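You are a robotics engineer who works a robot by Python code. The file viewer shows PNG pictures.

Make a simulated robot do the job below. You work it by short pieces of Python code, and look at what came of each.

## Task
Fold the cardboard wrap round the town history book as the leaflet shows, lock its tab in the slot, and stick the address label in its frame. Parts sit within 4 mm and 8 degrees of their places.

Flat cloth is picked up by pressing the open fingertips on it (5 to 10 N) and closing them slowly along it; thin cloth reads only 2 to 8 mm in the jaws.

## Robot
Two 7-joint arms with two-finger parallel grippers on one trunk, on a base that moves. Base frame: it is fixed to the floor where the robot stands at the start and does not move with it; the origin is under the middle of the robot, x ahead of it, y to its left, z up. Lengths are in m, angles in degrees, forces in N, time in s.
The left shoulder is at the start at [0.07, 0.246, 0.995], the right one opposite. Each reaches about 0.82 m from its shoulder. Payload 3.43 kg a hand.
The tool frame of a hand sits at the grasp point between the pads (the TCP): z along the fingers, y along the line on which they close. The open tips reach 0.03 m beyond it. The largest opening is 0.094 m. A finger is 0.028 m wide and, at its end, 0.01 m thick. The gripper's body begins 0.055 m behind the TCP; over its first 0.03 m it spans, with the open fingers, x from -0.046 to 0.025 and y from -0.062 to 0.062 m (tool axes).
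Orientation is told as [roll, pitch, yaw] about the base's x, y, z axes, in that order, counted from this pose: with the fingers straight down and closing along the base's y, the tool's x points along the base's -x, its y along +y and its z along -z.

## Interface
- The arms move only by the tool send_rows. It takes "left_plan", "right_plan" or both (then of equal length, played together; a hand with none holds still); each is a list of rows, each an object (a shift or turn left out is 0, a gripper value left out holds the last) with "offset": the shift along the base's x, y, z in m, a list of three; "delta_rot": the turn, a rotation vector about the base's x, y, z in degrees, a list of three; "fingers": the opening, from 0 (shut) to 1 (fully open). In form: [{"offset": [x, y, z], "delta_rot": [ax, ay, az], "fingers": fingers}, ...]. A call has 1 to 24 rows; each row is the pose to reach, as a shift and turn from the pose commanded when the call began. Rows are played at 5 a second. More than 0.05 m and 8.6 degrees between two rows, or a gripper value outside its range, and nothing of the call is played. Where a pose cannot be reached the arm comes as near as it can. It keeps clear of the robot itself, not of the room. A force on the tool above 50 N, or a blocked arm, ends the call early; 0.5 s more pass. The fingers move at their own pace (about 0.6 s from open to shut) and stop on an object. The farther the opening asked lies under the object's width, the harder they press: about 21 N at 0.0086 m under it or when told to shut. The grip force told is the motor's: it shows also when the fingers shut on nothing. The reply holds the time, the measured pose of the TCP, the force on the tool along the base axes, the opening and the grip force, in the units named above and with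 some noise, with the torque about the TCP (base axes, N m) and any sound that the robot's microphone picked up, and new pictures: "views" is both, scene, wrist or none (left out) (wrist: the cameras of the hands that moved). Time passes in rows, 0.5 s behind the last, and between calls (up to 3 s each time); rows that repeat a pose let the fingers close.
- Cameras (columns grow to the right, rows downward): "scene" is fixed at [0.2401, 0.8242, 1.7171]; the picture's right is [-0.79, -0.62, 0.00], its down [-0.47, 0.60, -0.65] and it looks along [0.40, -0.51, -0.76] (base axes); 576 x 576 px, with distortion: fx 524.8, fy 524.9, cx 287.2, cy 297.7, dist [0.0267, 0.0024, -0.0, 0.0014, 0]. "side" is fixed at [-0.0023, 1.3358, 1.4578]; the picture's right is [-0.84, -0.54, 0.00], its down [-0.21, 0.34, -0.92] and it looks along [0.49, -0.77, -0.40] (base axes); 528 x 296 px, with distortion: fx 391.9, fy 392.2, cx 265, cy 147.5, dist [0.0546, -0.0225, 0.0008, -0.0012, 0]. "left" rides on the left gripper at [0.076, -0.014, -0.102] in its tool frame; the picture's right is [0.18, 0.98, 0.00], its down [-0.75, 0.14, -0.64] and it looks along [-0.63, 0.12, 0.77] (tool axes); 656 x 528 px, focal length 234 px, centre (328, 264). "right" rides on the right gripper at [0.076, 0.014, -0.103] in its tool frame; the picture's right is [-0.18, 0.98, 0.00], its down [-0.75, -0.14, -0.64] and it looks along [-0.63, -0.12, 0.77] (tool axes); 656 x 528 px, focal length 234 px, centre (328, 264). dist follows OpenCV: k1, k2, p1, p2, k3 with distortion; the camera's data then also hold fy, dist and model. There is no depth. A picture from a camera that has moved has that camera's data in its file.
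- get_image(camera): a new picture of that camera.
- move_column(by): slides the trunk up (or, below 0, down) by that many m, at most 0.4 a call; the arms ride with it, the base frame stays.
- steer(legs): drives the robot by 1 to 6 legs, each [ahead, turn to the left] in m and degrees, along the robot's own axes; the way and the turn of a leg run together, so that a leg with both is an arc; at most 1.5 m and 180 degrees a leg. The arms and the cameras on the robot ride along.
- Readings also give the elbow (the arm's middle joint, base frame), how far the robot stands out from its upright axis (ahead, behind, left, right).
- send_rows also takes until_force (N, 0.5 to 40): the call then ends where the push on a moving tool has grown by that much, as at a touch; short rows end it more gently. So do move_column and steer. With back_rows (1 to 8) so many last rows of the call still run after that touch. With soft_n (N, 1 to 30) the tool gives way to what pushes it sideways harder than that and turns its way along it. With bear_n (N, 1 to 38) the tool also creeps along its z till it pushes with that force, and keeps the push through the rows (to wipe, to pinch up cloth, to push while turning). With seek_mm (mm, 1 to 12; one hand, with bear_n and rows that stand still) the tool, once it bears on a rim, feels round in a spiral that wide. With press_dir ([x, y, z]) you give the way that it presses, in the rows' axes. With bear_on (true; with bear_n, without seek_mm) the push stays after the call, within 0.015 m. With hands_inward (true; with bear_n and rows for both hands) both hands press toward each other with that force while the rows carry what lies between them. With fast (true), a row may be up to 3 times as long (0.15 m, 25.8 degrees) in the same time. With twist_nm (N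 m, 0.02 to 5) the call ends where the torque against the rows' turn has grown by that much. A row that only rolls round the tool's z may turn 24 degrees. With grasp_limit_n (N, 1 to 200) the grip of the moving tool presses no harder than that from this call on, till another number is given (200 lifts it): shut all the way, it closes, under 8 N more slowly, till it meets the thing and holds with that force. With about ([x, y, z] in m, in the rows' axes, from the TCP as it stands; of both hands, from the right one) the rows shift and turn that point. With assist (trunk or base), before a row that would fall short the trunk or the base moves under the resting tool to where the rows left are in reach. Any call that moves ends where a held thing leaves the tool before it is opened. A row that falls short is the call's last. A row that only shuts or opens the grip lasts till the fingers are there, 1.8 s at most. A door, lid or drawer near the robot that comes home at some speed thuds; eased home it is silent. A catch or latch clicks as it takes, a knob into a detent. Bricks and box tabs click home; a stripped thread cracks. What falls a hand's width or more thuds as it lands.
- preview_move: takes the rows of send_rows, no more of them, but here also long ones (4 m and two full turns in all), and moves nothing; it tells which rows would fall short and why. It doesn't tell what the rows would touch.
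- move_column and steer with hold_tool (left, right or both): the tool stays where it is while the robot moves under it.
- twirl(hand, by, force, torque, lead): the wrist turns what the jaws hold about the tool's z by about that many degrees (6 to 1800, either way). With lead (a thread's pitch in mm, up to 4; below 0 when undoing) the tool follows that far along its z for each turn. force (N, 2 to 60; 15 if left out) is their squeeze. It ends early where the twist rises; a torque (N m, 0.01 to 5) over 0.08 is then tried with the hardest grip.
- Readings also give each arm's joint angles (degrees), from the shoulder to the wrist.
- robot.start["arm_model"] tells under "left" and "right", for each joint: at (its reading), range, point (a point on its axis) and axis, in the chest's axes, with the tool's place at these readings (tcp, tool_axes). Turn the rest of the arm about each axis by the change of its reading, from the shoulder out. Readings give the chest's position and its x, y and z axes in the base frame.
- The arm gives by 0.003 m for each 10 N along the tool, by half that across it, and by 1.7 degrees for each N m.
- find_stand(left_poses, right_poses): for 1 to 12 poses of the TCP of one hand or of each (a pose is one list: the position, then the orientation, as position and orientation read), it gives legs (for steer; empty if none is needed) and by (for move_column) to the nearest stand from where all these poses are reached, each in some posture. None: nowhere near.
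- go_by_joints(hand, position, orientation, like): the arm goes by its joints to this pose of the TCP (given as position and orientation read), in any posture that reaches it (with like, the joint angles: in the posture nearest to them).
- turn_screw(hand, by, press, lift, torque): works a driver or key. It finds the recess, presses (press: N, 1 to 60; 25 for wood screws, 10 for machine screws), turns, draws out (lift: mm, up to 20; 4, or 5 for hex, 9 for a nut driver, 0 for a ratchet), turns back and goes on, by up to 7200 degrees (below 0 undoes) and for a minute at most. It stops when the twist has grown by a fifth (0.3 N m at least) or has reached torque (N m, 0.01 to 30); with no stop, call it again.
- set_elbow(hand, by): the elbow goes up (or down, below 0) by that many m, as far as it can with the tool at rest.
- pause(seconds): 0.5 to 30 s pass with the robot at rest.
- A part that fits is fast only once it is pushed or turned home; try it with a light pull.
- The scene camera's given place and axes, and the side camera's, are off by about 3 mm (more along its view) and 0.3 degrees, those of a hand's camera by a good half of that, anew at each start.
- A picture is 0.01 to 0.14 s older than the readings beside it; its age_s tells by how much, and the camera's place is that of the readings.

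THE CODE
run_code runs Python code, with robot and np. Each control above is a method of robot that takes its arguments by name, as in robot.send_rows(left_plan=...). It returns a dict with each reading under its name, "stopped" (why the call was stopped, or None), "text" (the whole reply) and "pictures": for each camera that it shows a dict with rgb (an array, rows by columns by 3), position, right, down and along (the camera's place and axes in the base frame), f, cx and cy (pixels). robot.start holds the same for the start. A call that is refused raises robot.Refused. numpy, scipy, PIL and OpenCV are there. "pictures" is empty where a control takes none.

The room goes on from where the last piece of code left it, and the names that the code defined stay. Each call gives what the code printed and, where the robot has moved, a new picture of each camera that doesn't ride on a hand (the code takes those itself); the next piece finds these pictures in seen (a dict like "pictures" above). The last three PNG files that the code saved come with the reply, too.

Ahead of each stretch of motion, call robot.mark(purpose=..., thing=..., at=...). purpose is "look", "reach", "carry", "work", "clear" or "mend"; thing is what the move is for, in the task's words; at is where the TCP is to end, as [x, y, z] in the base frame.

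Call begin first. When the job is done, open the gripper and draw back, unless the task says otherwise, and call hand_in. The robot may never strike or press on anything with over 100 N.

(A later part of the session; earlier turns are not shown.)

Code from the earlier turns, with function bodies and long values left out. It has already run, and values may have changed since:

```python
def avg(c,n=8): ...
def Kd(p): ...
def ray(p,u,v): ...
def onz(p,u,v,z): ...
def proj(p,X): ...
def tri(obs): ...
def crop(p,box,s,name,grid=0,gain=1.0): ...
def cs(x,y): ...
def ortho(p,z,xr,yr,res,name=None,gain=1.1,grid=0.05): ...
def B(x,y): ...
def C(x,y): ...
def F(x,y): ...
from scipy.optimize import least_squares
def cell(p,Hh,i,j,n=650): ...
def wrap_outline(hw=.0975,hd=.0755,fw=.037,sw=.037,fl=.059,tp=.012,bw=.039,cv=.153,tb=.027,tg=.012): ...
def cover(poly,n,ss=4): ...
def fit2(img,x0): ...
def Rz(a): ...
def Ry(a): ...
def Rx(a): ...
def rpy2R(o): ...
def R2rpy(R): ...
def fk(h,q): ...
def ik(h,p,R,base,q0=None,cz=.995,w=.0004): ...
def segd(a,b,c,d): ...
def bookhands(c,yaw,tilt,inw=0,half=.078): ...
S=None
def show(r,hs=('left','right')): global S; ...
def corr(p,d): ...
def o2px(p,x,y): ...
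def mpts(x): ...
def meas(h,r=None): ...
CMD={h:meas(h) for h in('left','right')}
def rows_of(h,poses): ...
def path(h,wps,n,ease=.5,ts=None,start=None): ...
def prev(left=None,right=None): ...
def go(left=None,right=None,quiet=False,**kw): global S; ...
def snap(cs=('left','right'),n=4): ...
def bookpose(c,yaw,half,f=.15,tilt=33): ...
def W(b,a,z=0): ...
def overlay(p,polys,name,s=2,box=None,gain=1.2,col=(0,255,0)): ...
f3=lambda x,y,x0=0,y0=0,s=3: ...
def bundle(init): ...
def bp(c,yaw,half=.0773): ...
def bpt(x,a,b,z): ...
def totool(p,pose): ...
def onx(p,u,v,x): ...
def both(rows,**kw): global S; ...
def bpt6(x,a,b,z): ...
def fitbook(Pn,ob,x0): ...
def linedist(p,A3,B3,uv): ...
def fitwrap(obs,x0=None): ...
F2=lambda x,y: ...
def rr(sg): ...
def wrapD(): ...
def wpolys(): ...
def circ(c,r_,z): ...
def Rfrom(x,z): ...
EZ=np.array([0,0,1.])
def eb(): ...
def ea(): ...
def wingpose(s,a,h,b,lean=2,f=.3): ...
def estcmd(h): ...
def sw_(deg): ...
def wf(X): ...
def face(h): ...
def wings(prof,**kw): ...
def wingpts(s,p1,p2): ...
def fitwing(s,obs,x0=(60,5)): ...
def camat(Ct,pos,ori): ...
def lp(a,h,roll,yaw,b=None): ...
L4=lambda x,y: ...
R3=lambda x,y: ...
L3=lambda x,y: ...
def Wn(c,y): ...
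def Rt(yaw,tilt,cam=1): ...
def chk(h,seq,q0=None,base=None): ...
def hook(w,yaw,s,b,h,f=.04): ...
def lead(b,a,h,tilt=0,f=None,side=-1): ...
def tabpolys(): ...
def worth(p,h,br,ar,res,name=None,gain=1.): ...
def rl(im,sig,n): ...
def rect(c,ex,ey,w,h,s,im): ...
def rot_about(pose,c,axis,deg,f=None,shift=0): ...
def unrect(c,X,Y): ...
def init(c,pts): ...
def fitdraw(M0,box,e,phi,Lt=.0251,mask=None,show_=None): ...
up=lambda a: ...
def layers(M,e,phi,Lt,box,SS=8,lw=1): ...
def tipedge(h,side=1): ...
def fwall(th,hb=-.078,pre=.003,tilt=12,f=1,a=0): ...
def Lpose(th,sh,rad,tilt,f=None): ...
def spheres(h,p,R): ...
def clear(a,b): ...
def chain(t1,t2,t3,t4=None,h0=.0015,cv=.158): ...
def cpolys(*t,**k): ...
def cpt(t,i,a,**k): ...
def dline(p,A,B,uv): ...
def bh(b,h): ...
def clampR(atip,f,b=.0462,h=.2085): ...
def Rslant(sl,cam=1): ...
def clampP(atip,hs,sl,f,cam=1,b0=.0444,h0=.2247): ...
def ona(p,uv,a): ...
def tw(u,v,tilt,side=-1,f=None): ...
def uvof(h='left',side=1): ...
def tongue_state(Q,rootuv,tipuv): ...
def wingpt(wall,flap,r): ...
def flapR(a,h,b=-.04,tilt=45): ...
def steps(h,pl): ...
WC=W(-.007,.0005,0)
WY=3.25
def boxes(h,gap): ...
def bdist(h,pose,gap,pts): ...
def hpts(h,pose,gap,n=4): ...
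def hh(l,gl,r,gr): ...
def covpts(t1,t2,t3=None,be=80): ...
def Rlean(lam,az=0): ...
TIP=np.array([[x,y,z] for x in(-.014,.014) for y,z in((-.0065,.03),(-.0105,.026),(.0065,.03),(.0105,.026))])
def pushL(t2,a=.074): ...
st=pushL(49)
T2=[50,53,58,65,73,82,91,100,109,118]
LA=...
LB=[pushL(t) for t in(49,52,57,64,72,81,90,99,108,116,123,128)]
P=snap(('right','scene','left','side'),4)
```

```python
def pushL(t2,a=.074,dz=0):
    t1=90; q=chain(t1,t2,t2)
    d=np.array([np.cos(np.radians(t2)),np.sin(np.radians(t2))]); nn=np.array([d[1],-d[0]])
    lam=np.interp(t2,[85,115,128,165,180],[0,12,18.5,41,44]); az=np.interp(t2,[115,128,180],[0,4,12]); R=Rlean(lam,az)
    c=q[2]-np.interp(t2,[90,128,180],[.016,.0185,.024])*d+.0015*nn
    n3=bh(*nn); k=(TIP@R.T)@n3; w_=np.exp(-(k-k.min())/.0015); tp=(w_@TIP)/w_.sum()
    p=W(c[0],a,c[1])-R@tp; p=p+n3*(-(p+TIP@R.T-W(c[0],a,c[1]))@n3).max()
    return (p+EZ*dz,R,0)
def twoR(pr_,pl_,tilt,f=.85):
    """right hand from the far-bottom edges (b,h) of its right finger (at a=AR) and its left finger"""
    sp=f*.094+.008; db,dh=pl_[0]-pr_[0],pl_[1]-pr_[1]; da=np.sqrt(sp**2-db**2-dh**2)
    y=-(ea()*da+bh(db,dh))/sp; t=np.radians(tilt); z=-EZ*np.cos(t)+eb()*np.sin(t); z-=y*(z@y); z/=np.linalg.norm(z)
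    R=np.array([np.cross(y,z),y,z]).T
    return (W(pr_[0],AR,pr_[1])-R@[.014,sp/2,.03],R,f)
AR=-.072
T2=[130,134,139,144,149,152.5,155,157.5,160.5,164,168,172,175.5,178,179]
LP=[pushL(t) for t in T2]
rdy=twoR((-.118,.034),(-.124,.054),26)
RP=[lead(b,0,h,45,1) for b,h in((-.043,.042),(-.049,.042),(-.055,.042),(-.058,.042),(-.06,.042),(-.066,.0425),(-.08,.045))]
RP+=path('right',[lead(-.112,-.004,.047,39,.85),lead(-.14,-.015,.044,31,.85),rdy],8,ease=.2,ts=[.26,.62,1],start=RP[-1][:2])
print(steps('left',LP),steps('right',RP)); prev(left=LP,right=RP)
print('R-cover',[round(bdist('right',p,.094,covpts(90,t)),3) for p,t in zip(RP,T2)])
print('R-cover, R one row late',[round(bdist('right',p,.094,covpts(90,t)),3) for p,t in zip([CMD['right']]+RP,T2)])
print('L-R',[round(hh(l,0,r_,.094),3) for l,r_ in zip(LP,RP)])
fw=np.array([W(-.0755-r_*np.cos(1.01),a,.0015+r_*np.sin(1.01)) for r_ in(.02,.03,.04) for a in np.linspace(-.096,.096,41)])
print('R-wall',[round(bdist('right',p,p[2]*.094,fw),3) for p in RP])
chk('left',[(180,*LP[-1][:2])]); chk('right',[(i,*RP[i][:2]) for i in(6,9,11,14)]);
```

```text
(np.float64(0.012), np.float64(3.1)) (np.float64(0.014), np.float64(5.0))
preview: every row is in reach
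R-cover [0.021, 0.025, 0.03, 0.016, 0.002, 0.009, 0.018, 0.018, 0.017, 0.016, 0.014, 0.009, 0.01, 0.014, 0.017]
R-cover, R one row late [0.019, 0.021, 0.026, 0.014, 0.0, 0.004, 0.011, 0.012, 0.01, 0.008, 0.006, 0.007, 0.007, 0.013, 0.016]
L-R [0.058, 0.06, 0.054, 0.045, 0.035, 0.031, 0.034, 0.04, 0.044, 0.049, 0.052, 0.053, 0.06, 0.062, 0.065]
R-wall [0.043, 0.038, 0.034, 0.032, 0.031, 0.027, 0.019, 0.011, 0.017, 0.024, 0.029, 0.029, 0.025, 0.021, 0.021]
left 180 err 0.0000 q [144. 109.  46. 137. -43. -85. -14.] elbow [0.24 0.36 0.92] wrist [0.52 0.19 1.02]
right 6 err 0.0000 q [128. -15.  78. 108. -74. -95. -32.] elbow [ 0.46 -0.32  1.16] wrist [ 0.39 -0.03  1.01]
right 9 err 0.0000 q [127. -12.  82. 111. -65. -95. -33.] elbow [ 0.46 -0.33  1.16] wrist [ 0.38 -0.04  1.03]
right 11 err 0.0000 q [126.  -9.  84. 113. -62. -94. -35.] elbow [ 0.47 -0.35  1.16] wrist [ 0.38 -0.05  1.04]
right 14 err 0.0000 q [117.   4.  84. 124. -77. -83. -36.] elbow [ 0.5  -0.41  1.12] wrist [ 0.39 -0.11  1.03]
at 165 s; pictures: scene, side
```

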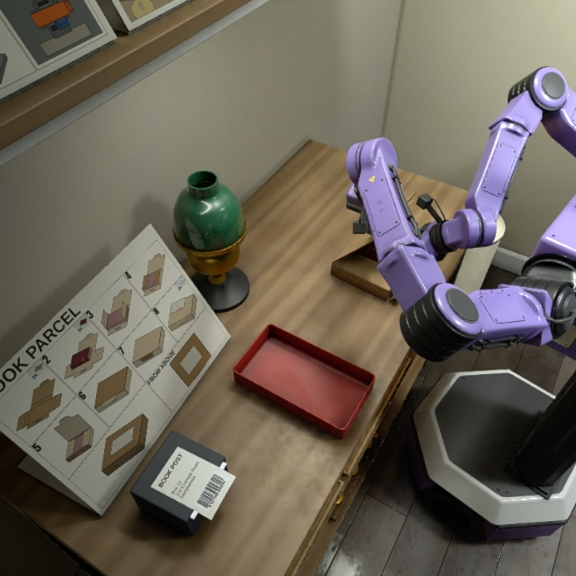

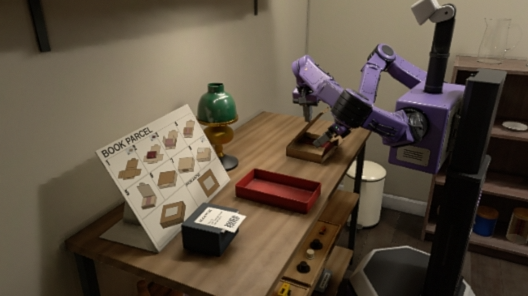

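```python
T2=[130,134,138,141.5,144,145.5,148,152,157,162,167,171.5,175,177.5,179]
LP=[pushL(t) for t in T2]
print('R-cover',[round(bdist('right',p,.094,covpts(90,t)),3) for p,t in zip(RP,T2)])
r=go(left=LP,right=RP)
print(wf(meas('left')[0]),wf(CMD['left'][0]))
P=snap(('right','scene','left','side'),6)
overlay(P['left'],cpolys(90,179,179,259),'c.png',s=2,box=(0,0,656,400))
overlay(P['right'],cpolys(90,179,179,259),'b.png',s=2,box=(0,0,656,400))
crop(P['left'],(180,130,380,290),6,'a.png',10,1.4);
```

```text
R-cover [0.021, 0.025, 0.031, 0.024, 0.017, 0.017, 0.024, 0.031, 0.025, 0.02, 0.015, 0.009, 0.01, 0.014, 0.017]
t 168.2 stopped: None base [0.1752, -0.1655, -2.5] chest z 0.9953
left [0.5533, 0.0657, 0.8798] [-0.3, -43.2, -74.9] F [-0.3, 1.3, 1.0] M [0.03, -0.02, 0.02] gap 0.0 16.6 q [147.6, 108.4, 42.3, 137.2, -43.6, -85.8, -12.7]
right [0.4759, -0.0589, 0.8636] [-14.5, 26.3, -179.0] F [-0.6, -1.1, -0.3] M [-0.01, 0.02, -0.01] gap 0.0802 0.1 q [117.1, 4.5, 83.6, 125.4, -77.1, -83.3, -36.2]
  > left joints allow a turn about the tool's z of: [170.0, -190.0]
  > right joints allow a turn about the tool's z of: [240.0, -140.0]
[-0.06    0.0851  0.0798] [-0.0621  0.0842  0.0787]
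at 168 s; pictures: scene, side, c.png, b.png, a.png
```

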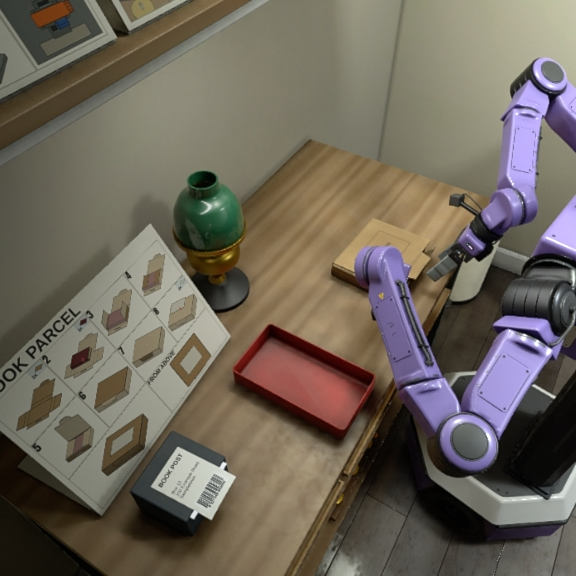

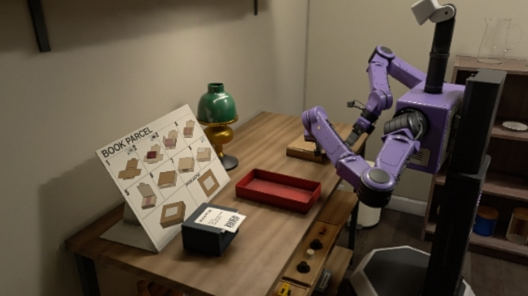

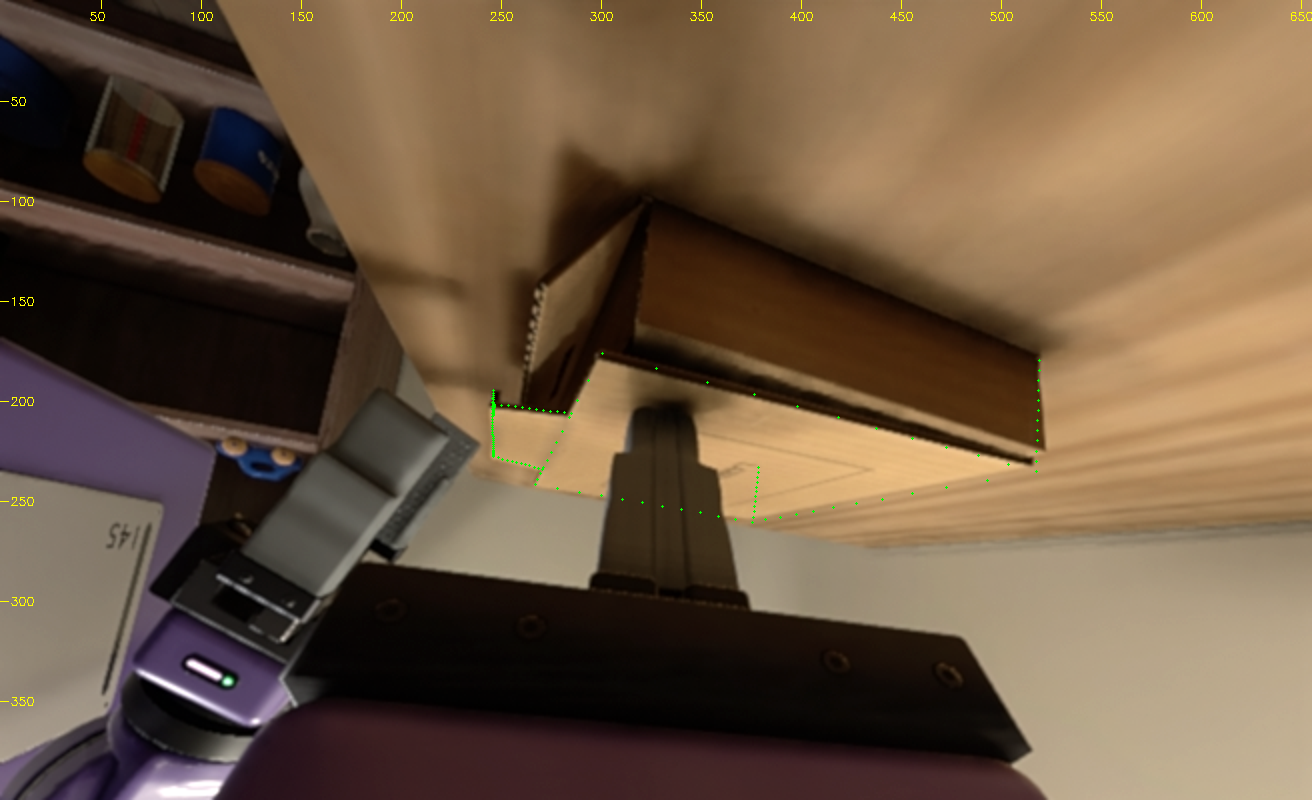

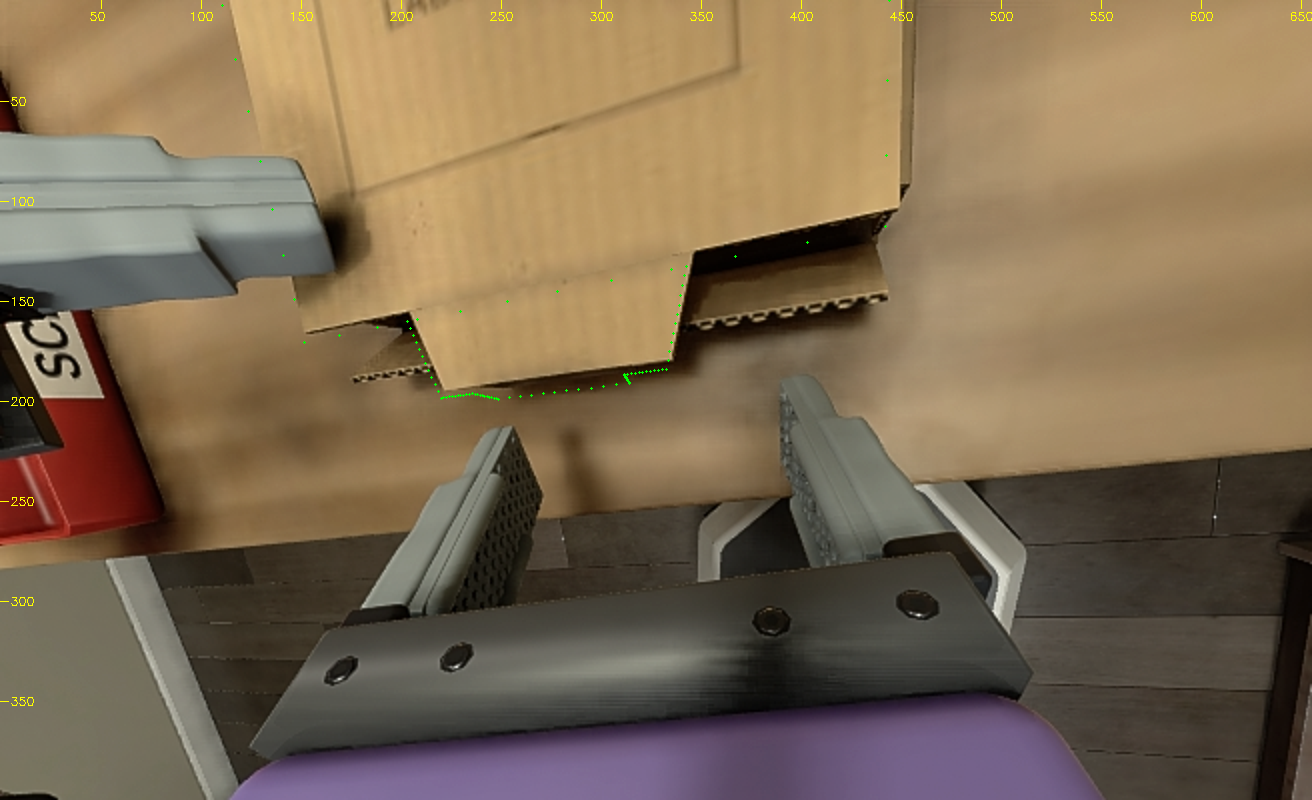

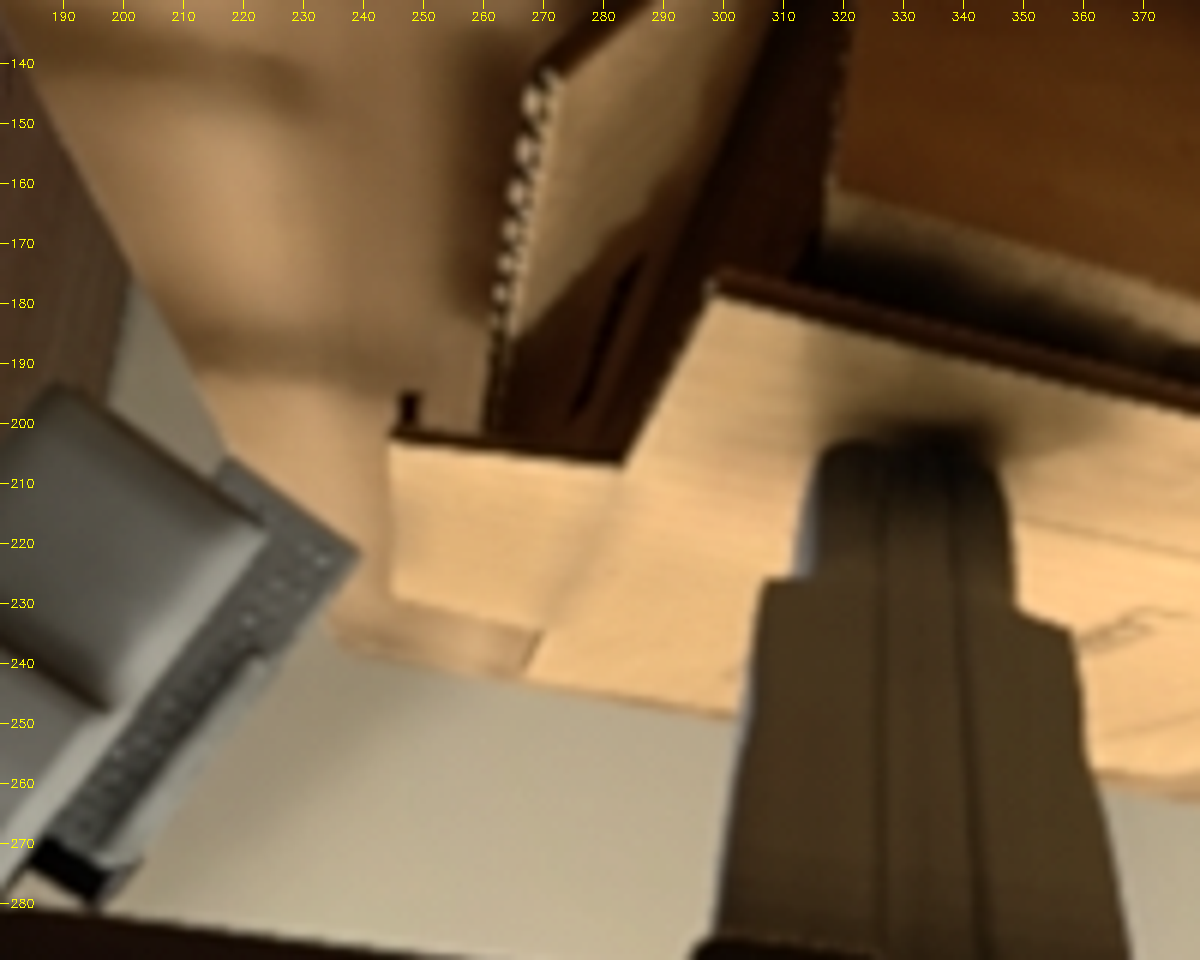

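```python
P=snap(('right','scene','left'),16); PC0=P
crop(P['left'],(235,90,345,250),8,'a.png',10,2.0)
crop(P['right'],(140,70,470,210),4,'b.png',10,1.3)
crop(P['left'],(470,160,540,250),9,'c.png',10,1.8);
```

```text
at 168 s; pictures: a.png, b.png, c.png
```

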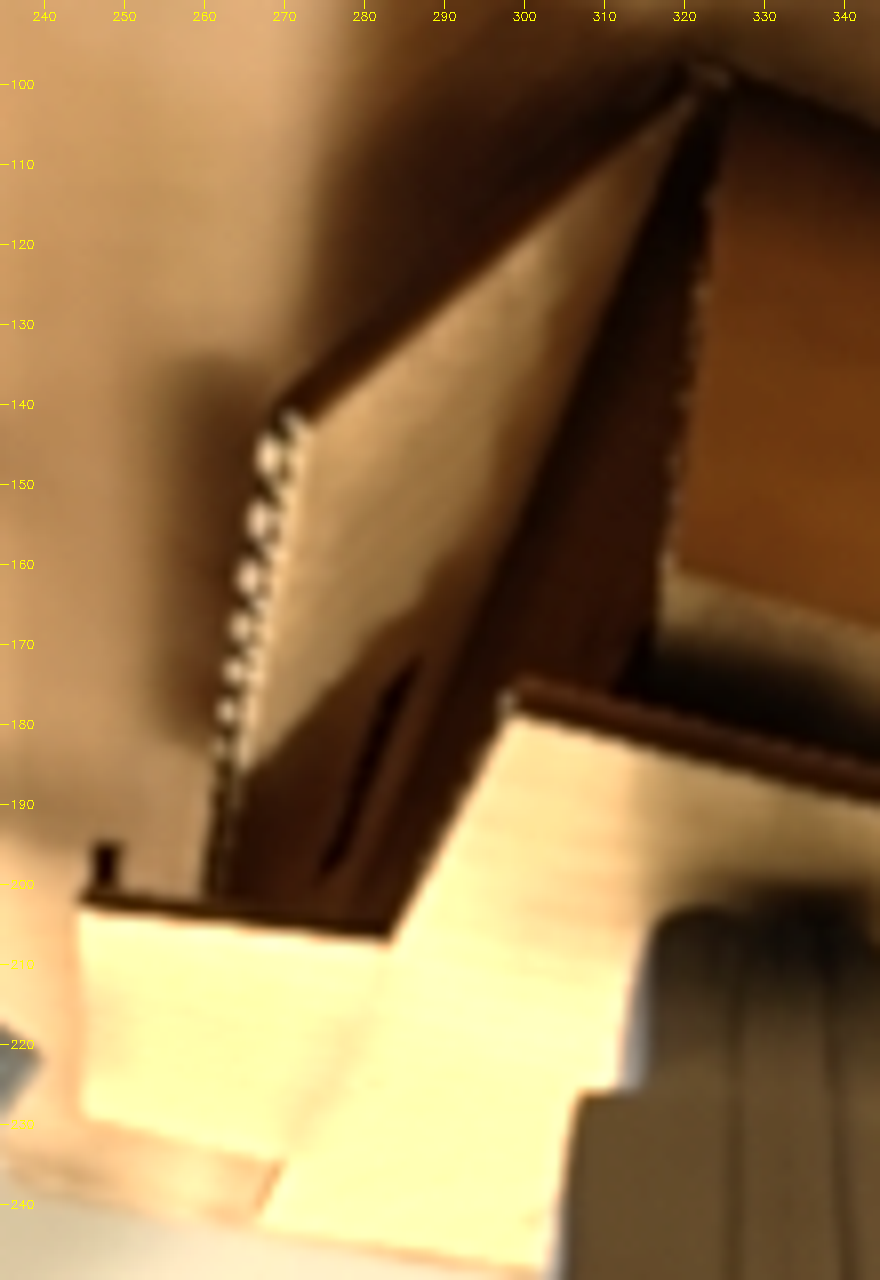

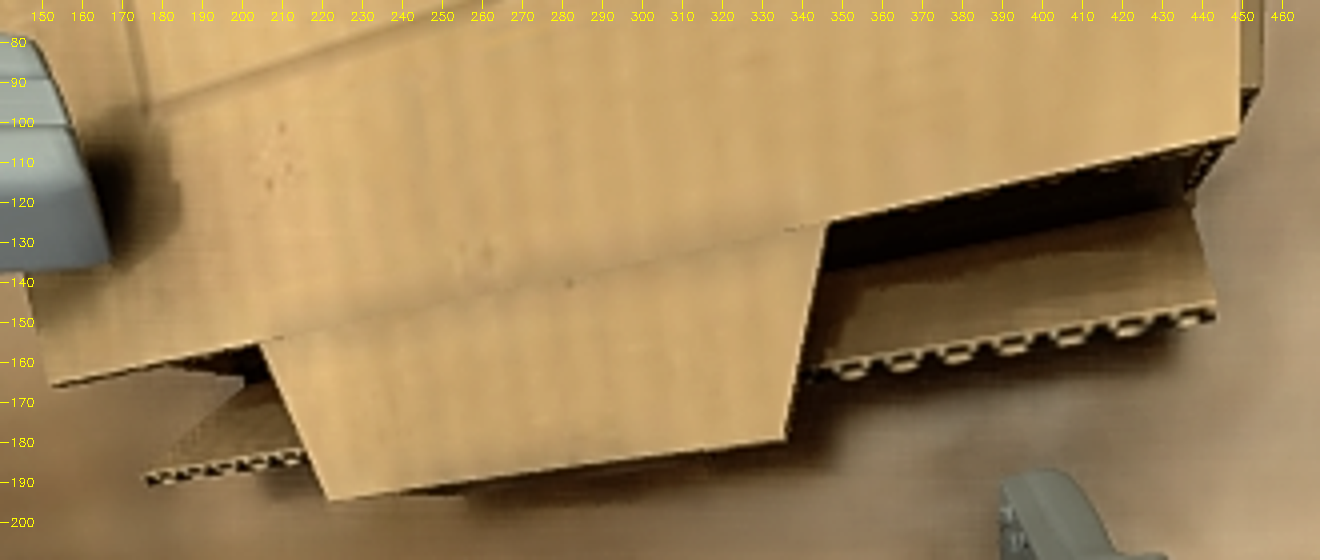

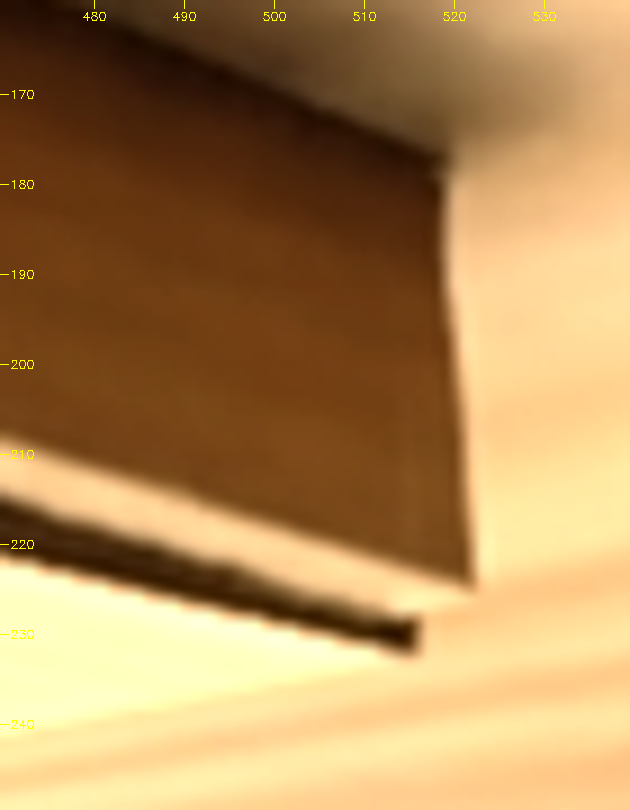

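```python
TH=.003
PM=dict(db=0,da=0,dy=0,t1=90,t2=179,g=0,be=85,fw=58,sL=82,sR=82,cv=.158,bw=.0419,tb=.0253,tg=.0103,Lf=.039,hd=.0745,sw=.037,hw=.096,s0=.012,s1=.0187,Lb=0,La=0,Lh=0,Rb=0,Ra=0,Rh=0)
def dirv(t): return np.array([np.cos(np.radians(t)),np.sin(np.radians(t))])
def model(m):
    g=type('g',(),m); D={}; Q=Rz(g.dy)
    def put(n,q,a): D[n]=WC+Rz(WY)@(Q@[q[0],a,q[1]]+[g.db,g.da,0])
    ts=[g.t1,g.t2,g.t2+g.g,g.t2+g.g+g.be]; q=[np.array([g.hd,.0015])]
    for L,t in zip((g.bw,g.cv,g.tb,g.tg),ts): q.append(q[-1]+L*dirv(t))
    no=[dirv(t-90)*TH/2 for t in ts]
    for s,n in((1,'L'),(-1,'R')):
        for sd,k in((1,'o'),(0,'m'),(-1,'i')):
            put('cb'+n+k,q[1]+sd*no[1],s*g.hw); put('cf'+n+k,q[2]+sd*no[1],s*g.hw)
            put('tr'+n+k,q[2]+sd*no[2],s*.048); put('te'+n+k,q[3]+sd*no[2],s*.040)
            put('gr'+n+k,q[3]+sd*no[3],s*.027); put('gt'+n+k,q[4]+sd*no[3],s*.0246)
            f0=np.array([-g.hd,.0015]); u=dirv(180-g.fw); nf=dirv(270-g.fw)*TH/2
            put('f0'+n+k,f0+sd*nf,s*g.hw); put('f1'+n+k,f0+g.Lf*u+sd*nf,s*g.hw)
            put('s0'+n+k,f0+g.s0*u+sd*nf,s*.0297); put('s1'+n+k,f0+g.s1*u+sd*nf,s*.0297)
        t=g.sL if s>0 else g.sR; r=np.array([g.hw,.0015])+g.sw*dirv(t)+TH/2*dirv(t-60)
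        for sb,k in((-1,'f'),(1,'b')):
            put('w0'+n+k,(sb*(g.hd-.0005),0),s*(g.hw+.001)); put('w1'+n+k,(sb*(g.hd-.0005),r[1]),s*r[0])
    return D
def fitm(obs,free,m0,prior={}):
    sc={k:(1 if k in('dy','t1','t2','g','be','fw','sL','sR') else .001) for k in free}
    pr={'Lb':.002,'La':.002,'Lh':.002,'Rb':.002,'Ra':.002,'Rh':.002,'hd':.001,'bw':.001,'sw':.001,'hw':.001,'tg':.0005,'tb':.001,'cv':.002,'Lf':.002,**prior}
    def mk(x): return {**m0,**{k:m0[k]+v*sc[k] for k,v in zip(free,x)}}
    def f(x):
        m=mk(x); D=model(m); o=[]
        for c,p,n,uv in obs:
            off=Rz(WY)@[m[c+'b'],m[c+'a'],m[c+'h']] if c in 'LR' else 0
            o+=list(proj(p,D[n]-off)[0]-uv)
        return np.r_[o,[(m[k]-(0 if k[0] in 'LR' and k!='Lf' else m0[k]))/pr[k]*.7 for k in free if k in pr]]
    s=least_squares(f,np.zeros(len(free)),loss='soft_l1'); m=mk(s.x)
    sd=np.sqrt(np.diag(np.linalg.pinv(s.jac.T@s.jac)))*.7
    print({k:(round(m[k],4 if sc[k]<1 else 1),round(d*sc[k],4 if sc[k]<1 else 1)) for k,d in zip(free,sd.tolist())}.__repr__().replace('np.float64',''))
    print([(c+n,*s.fun[2*i:2*i+2].round(1).tolist()) for i,(c,p,n,uv) in enumerate(obs) if abs(s.fun[2*i:2*i+2]).max()>1.2]); return m
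def mpolys(m,c=None):
    D=model(m); off=Rz(WY)@[m[c+'b'],m[c+'a'],m[c+'h']] if c else 0
    return [[D[k]-off for k in ks.split()] for ks in['cbLo cfLo cfRo cbRo cbLo','trLo teLo teRo trRo','grLm gtLm gtRm grRm','f0Lm f1Lm f1Rm f0Rm f0Lm','s0Lo s1Lo s1Ro s0Ro s0Lo','w0Lf w1Lf w1Lb w0Lb w0Lf']]
A_=lambda x,y:f3(x,y,235,90,8); B_=lambda x,y:f3(x,y,140,70,4); C_=lambda x,y:f3(x,y,470,160,9)
l,r_=P['left'],P['right']
obs=[('L',l,n,A_(*q)) for n,q in dict(cfLo=(510,712),trLo=(390,943),teLo=(80,905),teRo=(85,1115),trRo=(285,1160),cfRo=(258,1222),gtLm=(105,843),f1Li=(310,428),f1Lo=(272,402),f0Li=(700,95),w0Lf=(732,80),w1Lf=(675,568)).items()]
obs+=[('L',l,n,C_(*q)) for n,q in dict(w0Lb=(447,160),w1Lb=(474,588),cbLo=(415,655)).items()]
obs+=[('R',r_,n,B_(*q)) for n,q in dict(cfLo=(52,382),trLo=(260,342),teLo=(330,499),teRo=(785,439),trRo=(826,222),cfRo=(1238,136),f1Ri=(1215,300),f1Ro=(1214,320),f1Li=(147,474),f1Lo=(150,486),f0Ri=(1188,205),w1Rf=(1260,88),gtLo=(465,496)).items()]
M0=fitm(obs,'db da dy t1 t2 g be fw sL sR cv bw tb tg Lf hd sw hw Lb La Lh Rb Ra Rh'.split(),PM)
overlay(l,mpolys(M0,'L'),'a.png',s=7,box=(235,90,345,250),gain=2.2)
D=model(M0); print({k:wf(D[k]).tolist() for k in('cfLm','teLm','gtLm','f1Lm','cbLm')})
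```

```text
{'db': ((-0.0002), 0.0019), 'da': ((-0.002), 0.0015), 'dy': ((0.1), 0.1), 't1': ((90.9), 1.6), 't2': ((178.0), 0.2), 'g': ((1.4), 1.0), 'be': ((93.1), 2.6), 'fw': ((54.5), 0.6), 'sL': ((85.2), 1.0), 'sR': ((85.9), 0.6), 'cv': ((0.1585), 0.0013), 'bw': ((0.0396), 0.0008), 'tb': ((0.0259), 0.0003), 'tg': ((0.0105), 0.0004), 'Lf': ((0.0393), 0.0006), 'hd': ((0.076), 0.0007), 'sw': ((0.0362), 0.0006), 'hw': ((0.0964), 0.0004), 'Lb': ((0.0017), 0.0018), 'La': ((-0.0002), 0.0015), 'Lh': ((0.0012), 0.0008), 'Rb': ((-0.0017), 0.0018), 'Ra': ((0.0002), 0.0015), 'Rh': ((0.002), 0.0008)}
[('Lf0Li', 3.6, 1.3), ('Lw0Lf', -0.5, -2.7), ('Rf1Li', -1.3, -0.2), ('Rf0Ri', 0.3, -5.1), ('RgtLo', -3.2, 0.3)]
{'cfLm': [-0.0834, 0.0942, 0.0466], 'teLm': [-0.1092, 0.0378, 0.0469], 'gtLm': [-0.1087, 0.0224, 0.0364], 'f1Lm': [-0.0992, 0.0942, 0.0335], 'cbLm': [0.075, 0.0945, 0.0411]}
at 168 s; pictures: a.png
```

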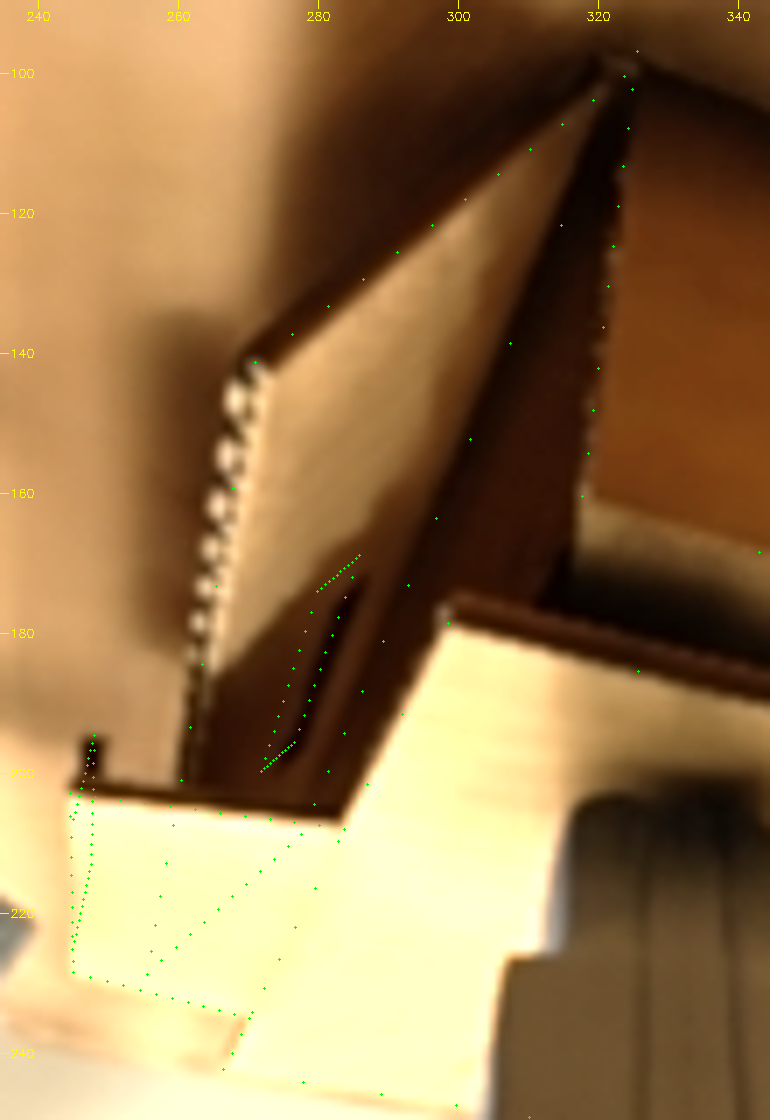

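```python
WC=W(M0['db'],M0['da'],0); WY+=M0['dy']; M0.update(db=0,da=0,dy=0,s0=.011,s1=.0177)
def wallpt(th,r=.0305): return np.array([-.076,.0015])+r*dirv(180-th)+.0015*dirv(270-th)
RP=[twoR((-.113,.031),(-.1215,.0545),28),twoR((-.104,.027),(-.117,.055),31)]
RP+=[twoR(wallpt(t)+[d,0],(b,.056),33) for t,b,d in((54,-.113,0),(61,-.110,.0005),(69,-.107,.001),(77,-.105,.0015),(84,-.103,.002),(88.5,-.102,.002),(90,-.102,.002))]
print(steps('right',RP)); prev(right=RP)
print([round(bdist('right',p,.08,covpts(90,178.4,179.5,93)),4) for p in RP],hh(CMD['left'],0,RP[-1],.08))
print([wf(RP[-1][0]+RP[-1][1]@[x,y,.03]).round(4) for y in(.04,.05,-.04,-.05) for x in(.014,-.014)])
chk('right',[(0,*RP[-1][:2])]);
```

```text
(np.float64(0.008), np.float64(5.2))
preview: every row is in reach
[0.0126, 0.0089, 0.0069, 0.0053, 0.0037, 0.0026, 0.0015, 0.0009, 0.0005] 0.056484224159228595
[array([-0.0767, -0.0684,  0.0331]), array([-0.1   , -0.0716,  0.0179]), array([-0.0737, -0.0775,  0.0303]), array([-0.097 , -0.0807,  0.0152]), array([-0.1008,  0.0047,  0.0549]), array([-0.1241,  0.0015,  0.0398]), array([-0.1038,  0.0138,  0.0577]), array([-0.1272,  0.0107,  0.0425])]
right 0 err 0.0000 q [111.  13.  81. 129. -94. -75. -52.] elbow [ 0.5  -0.46  1.09] wrist [ 0.42 -0.15  1.01]
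at 168 s; pictures: scene, side
```

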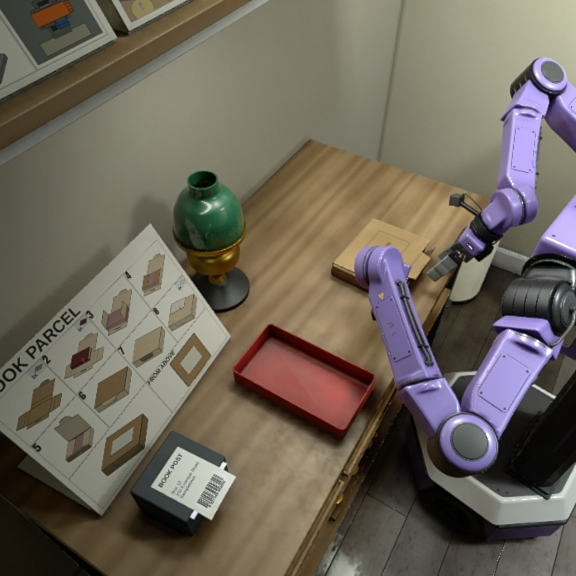

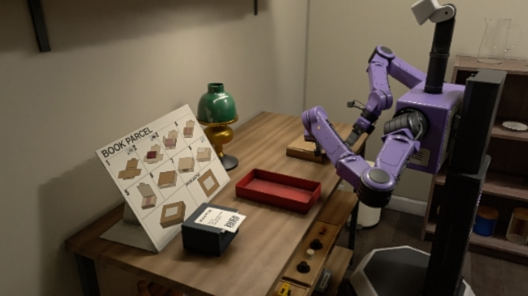

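```python
def wallR(th,tilt,d=0,a=0,r=.0285): q=wallpt(th,r); return lead(q[0]+d,a,q[1],tilt,1,1)
RP=path('right',[lead(-.122,-.004,.036,28,1,1),wallR(54.5,37,-.002)],7,ease=.5,ts=[.5,1])
print(steps('right',RP)); prev(right=RP+[wallR(t,tl) for t,tl in((62,39),(75,43),(90,45))])
print([round(bdist('right',p,.094,covpts(90,178.4,179.5,93)),4) for p in RP+[wallR(t,tl) for t,tl in((62,39),(75,43),(90,45))]],hh(CMD['left'],0,wallR(90,45),.094))
robot.mark(purpose='reach',thing='front wall of the wrap',at=[float(v) for v in RP[-1][0]])
r=go(right=RP); print(tipedge('right'),S['left_ft_force'])
P=snap(('right',),6)
crop(P['right'],(140,100,500,300),4,'b.png',10,1.3);
```

```text
(np.float64(0.011), np.float64(4.7))
preview: every row is in reach
[0.0152, 0.0146, 0.0156, 0.0165, 0.0135, 0.0097, 0.0078, 0.007, 0.0045, 0.0024] 0.024678640868213447
t 170.3 stopped: None base [0.1752, -0.1655, -2.5] chest z 0.9952
right [0.4944, -0.0256, 0.8392] [0.2, 37.1, -176.3] F [-0.5, -0.6, 0.3] M [-0.03, -0.03, 0.01] gap 0.094 0.0 q [124.1, -14.8, 77.6, 111.0, -71.3, -92.5, -30.2]
  > right joints allow a turn about the tool's z of: [60.0, -150.0]
[-0.0945 -0.0004  0.0237] [0.4, -0.2, 1.1]
at 170 s; pictures: scene, side, b.png
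```

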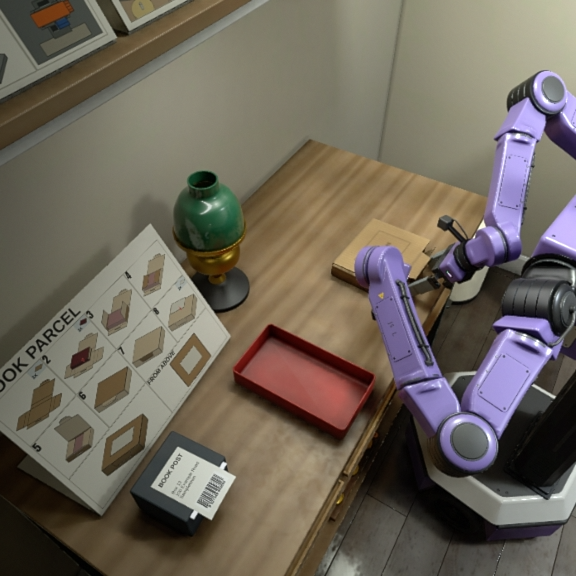

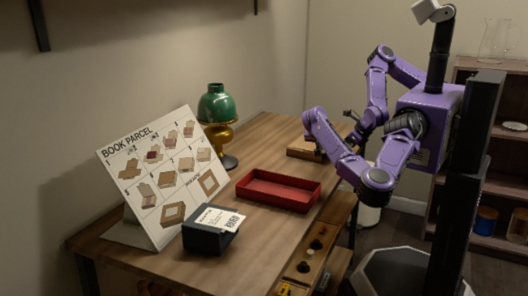

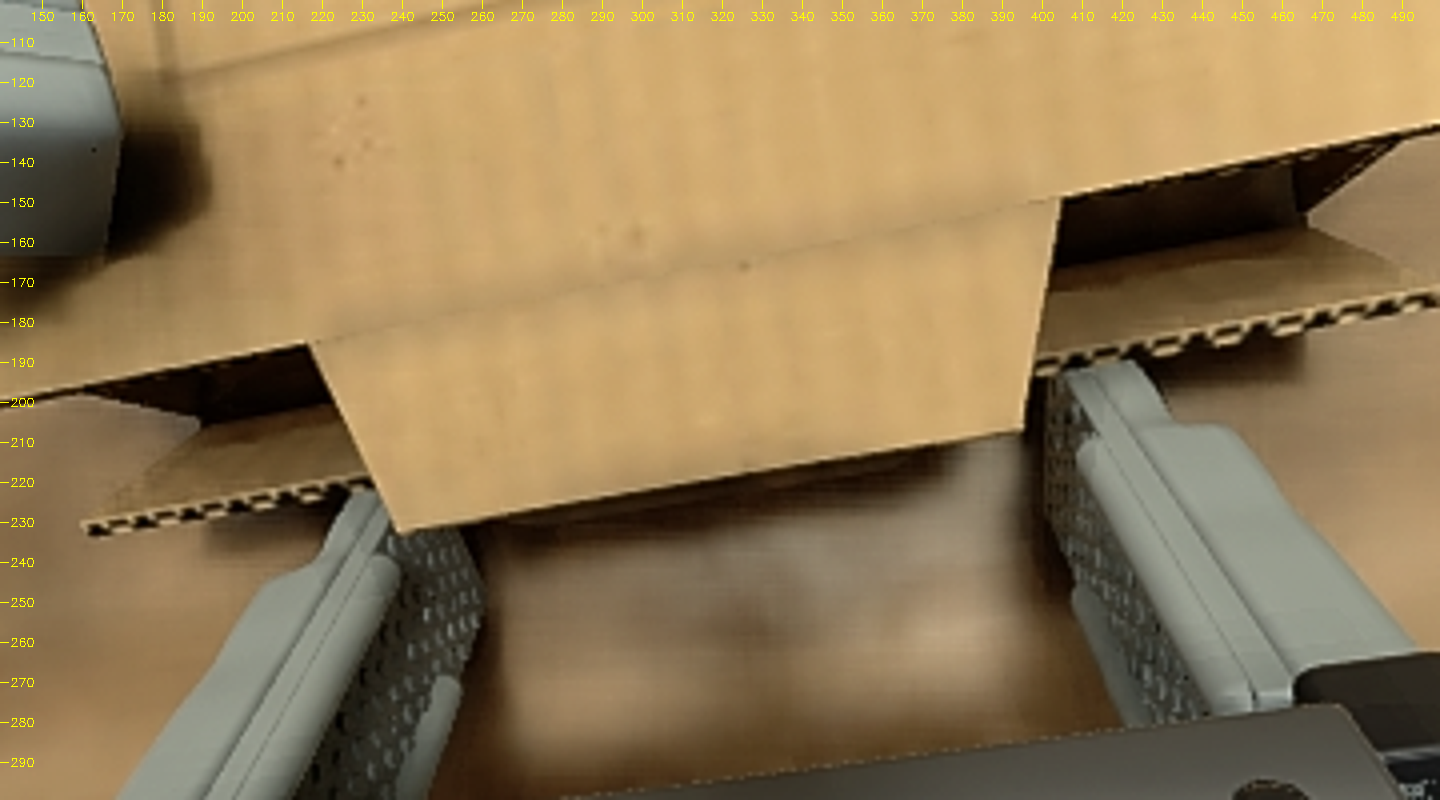

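```python
B_=lambda x,y:f3(x,y,140,100,4)
tp=[wf(onz(P['right'],*B_(*q),.8475)) for q in((310,342),(1060,197),(398,532),(1024,429))]; print(tp)
p,R=meas('right'); g=.047
print(proj(P['right'],[p+R@[.014,-g,.0],p+R@[.014,g,.0],p+R@[.014,-g,.03],p+R@[.014,g,.03]]).round(1))
Q=PC0['right']; print('bias check (earlier, gap .080)',proj(Q,[Q['position']*0+ (lambda ps:ps)(np.zeros(3))])*0 if False else '')
print('earlier open-finger tips seen at',f3(490,432,0,0,2),f3(805,375,0,0,2))
```

```text
[array([-0.0812,  0.0474,  0.0475]), array([-0.0812, -0.0483,  0.0475]), array([-0.1073,  0.0398,  0.0475]), array([-0.1074, -0.0407,  0.0475])]
[[228.5 244.9]
 [411.2 214.8]
 [244.  216.8]
 [397.1 189.5]]
bias check (earlier, gap .080) 
earlier open-finger tips seen at [244.5 215.5] [402. 187.]
at 170 s; pictures: none, as the robot has not moved
```

```python
RP=[wallR(t,tl,d,.001) for t,tl,d in((56,38,0),(61,39.5,.001),(68,41,.0015),(76,43,.002),(83,44.5,.0025),(88,45,.0025),(90,45,.0025))]
robot.mark(purpose='work',thing='front wall of the wrap',at=[float(v) for v in RP[-1][0]])
r=go(right=RP); print(tipedge('right'),S['left_ft_force'])
P=snap(('right','left'),8)
crop(P['right'],(140,100,500,300),4,'b.png',10,1.3)
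M1={**M0,'fw':90}
overlay(P['left'],mpolys(M1,'L'),'a.png',s=6,box=(220,80,380,250),gain=2.0)
```

```text
t 172.0 stopped: None base [0.1752, -0.1655, -2.5] chest z 0.9957
right [0.5133, -0.0232, 0.8404] [0.4, 45.0, -175.9] F [-2.9, 0.5, 0.1] M [0.0, 0.07, 0.13] gap 0.094 0.0 q [126.1, -16.9, 75.2, 110.9, -76.8, -93.9, -26.2]
  > right joints allow a turn about the tool's z of: [20.0, -150.0]
[-0.0737  0.001   0.0291] [0.3, 0.3, 1.4]
at 172 s; pictures: scene, side, b.png, a.png
```

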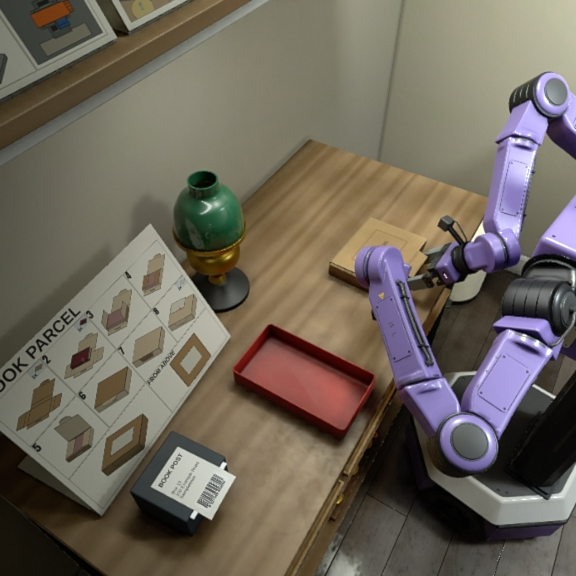

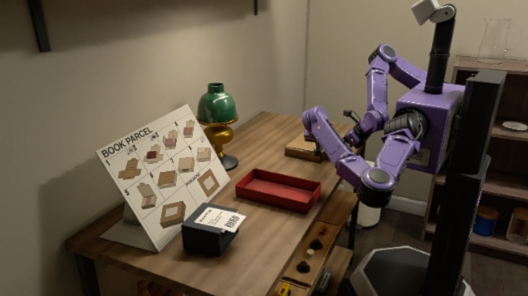

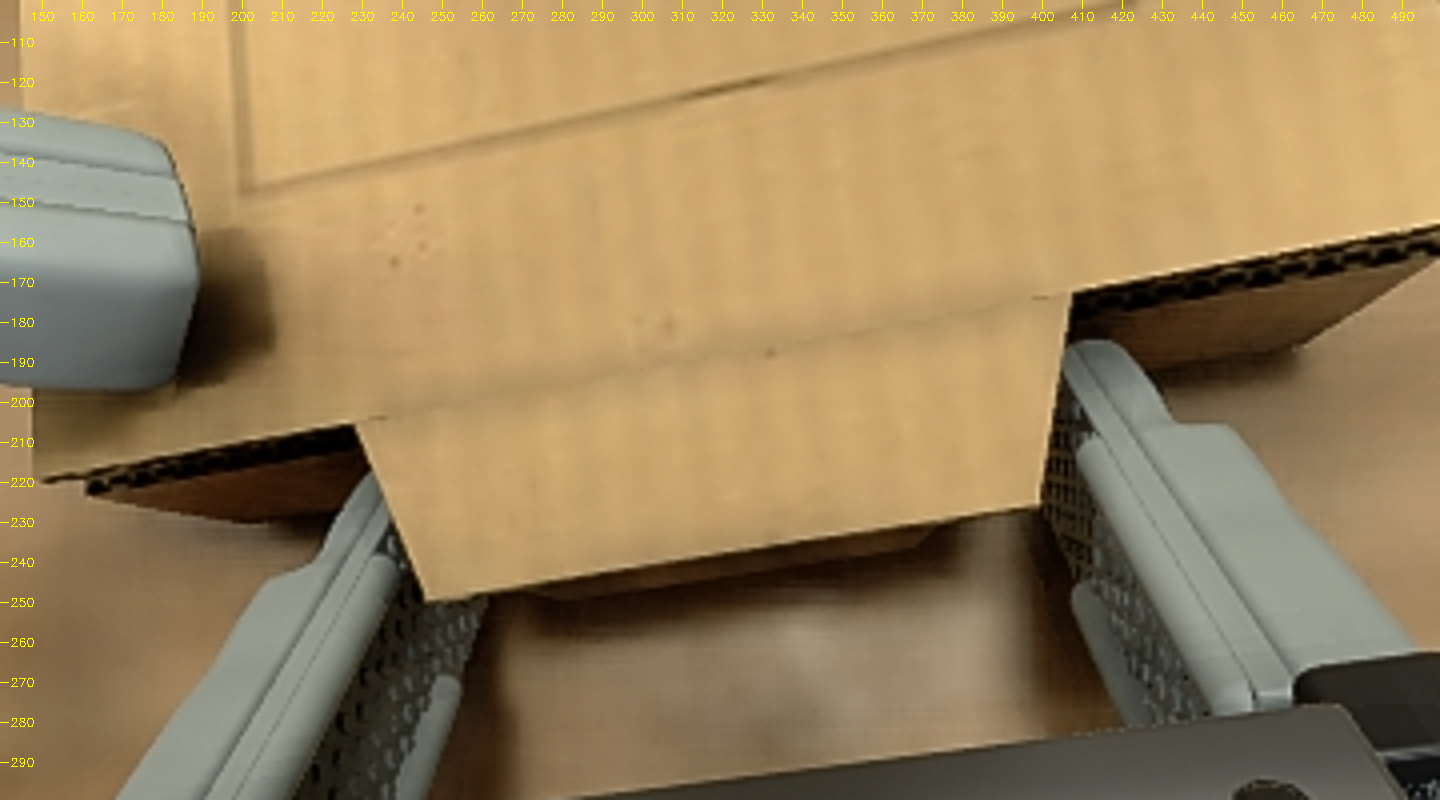

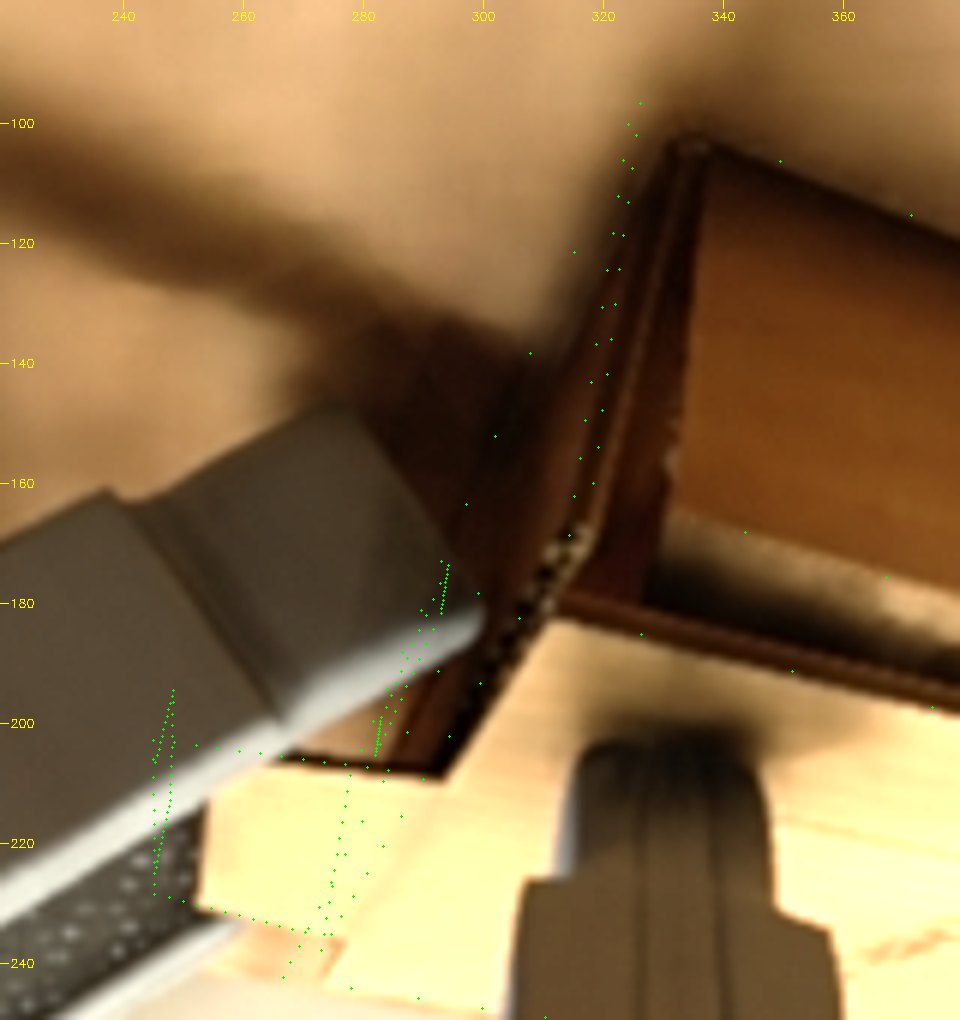

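```python
RP=[lead(-.075+d,.001,.03-e,45,1,1) for d,e in((.0005,.0015),(.002,.0028),(.004,.0036),(.006,.0042),(.007,.0045))]
r=go(right=RP); print(tipedge('right'),S['left_ft_force'])
P=snap(('right','left'),8)
crop(P['right'],(140,100,540,300),3,'b.png',10,1.3)
crop(P['left'],(240,80,380,250),6,'a.png',10,2.0);
```

```text
t 173.3 stopped: None base [0.1752, -0.1655, -2.5] chest z 0.9956
right [0.5194, -0.0241, 0.8355] [0.5, 44.9, -175.8] F [-3.7, -1.4, -1.2] M [0.03, 0.02, 0.11] gap 0.094 0.0 q [125.4, -16.7, 74.2, 110.3, -78.0, -93.0, -27.0]
  > right joints allow a turn about the tool's z of: [30.0, -150.0]
[-0.0676 -0.0002  0.0241] [0.9, -0.5, 0.7]
at 173 s; pictures: scene, side, b.png, a.png
```

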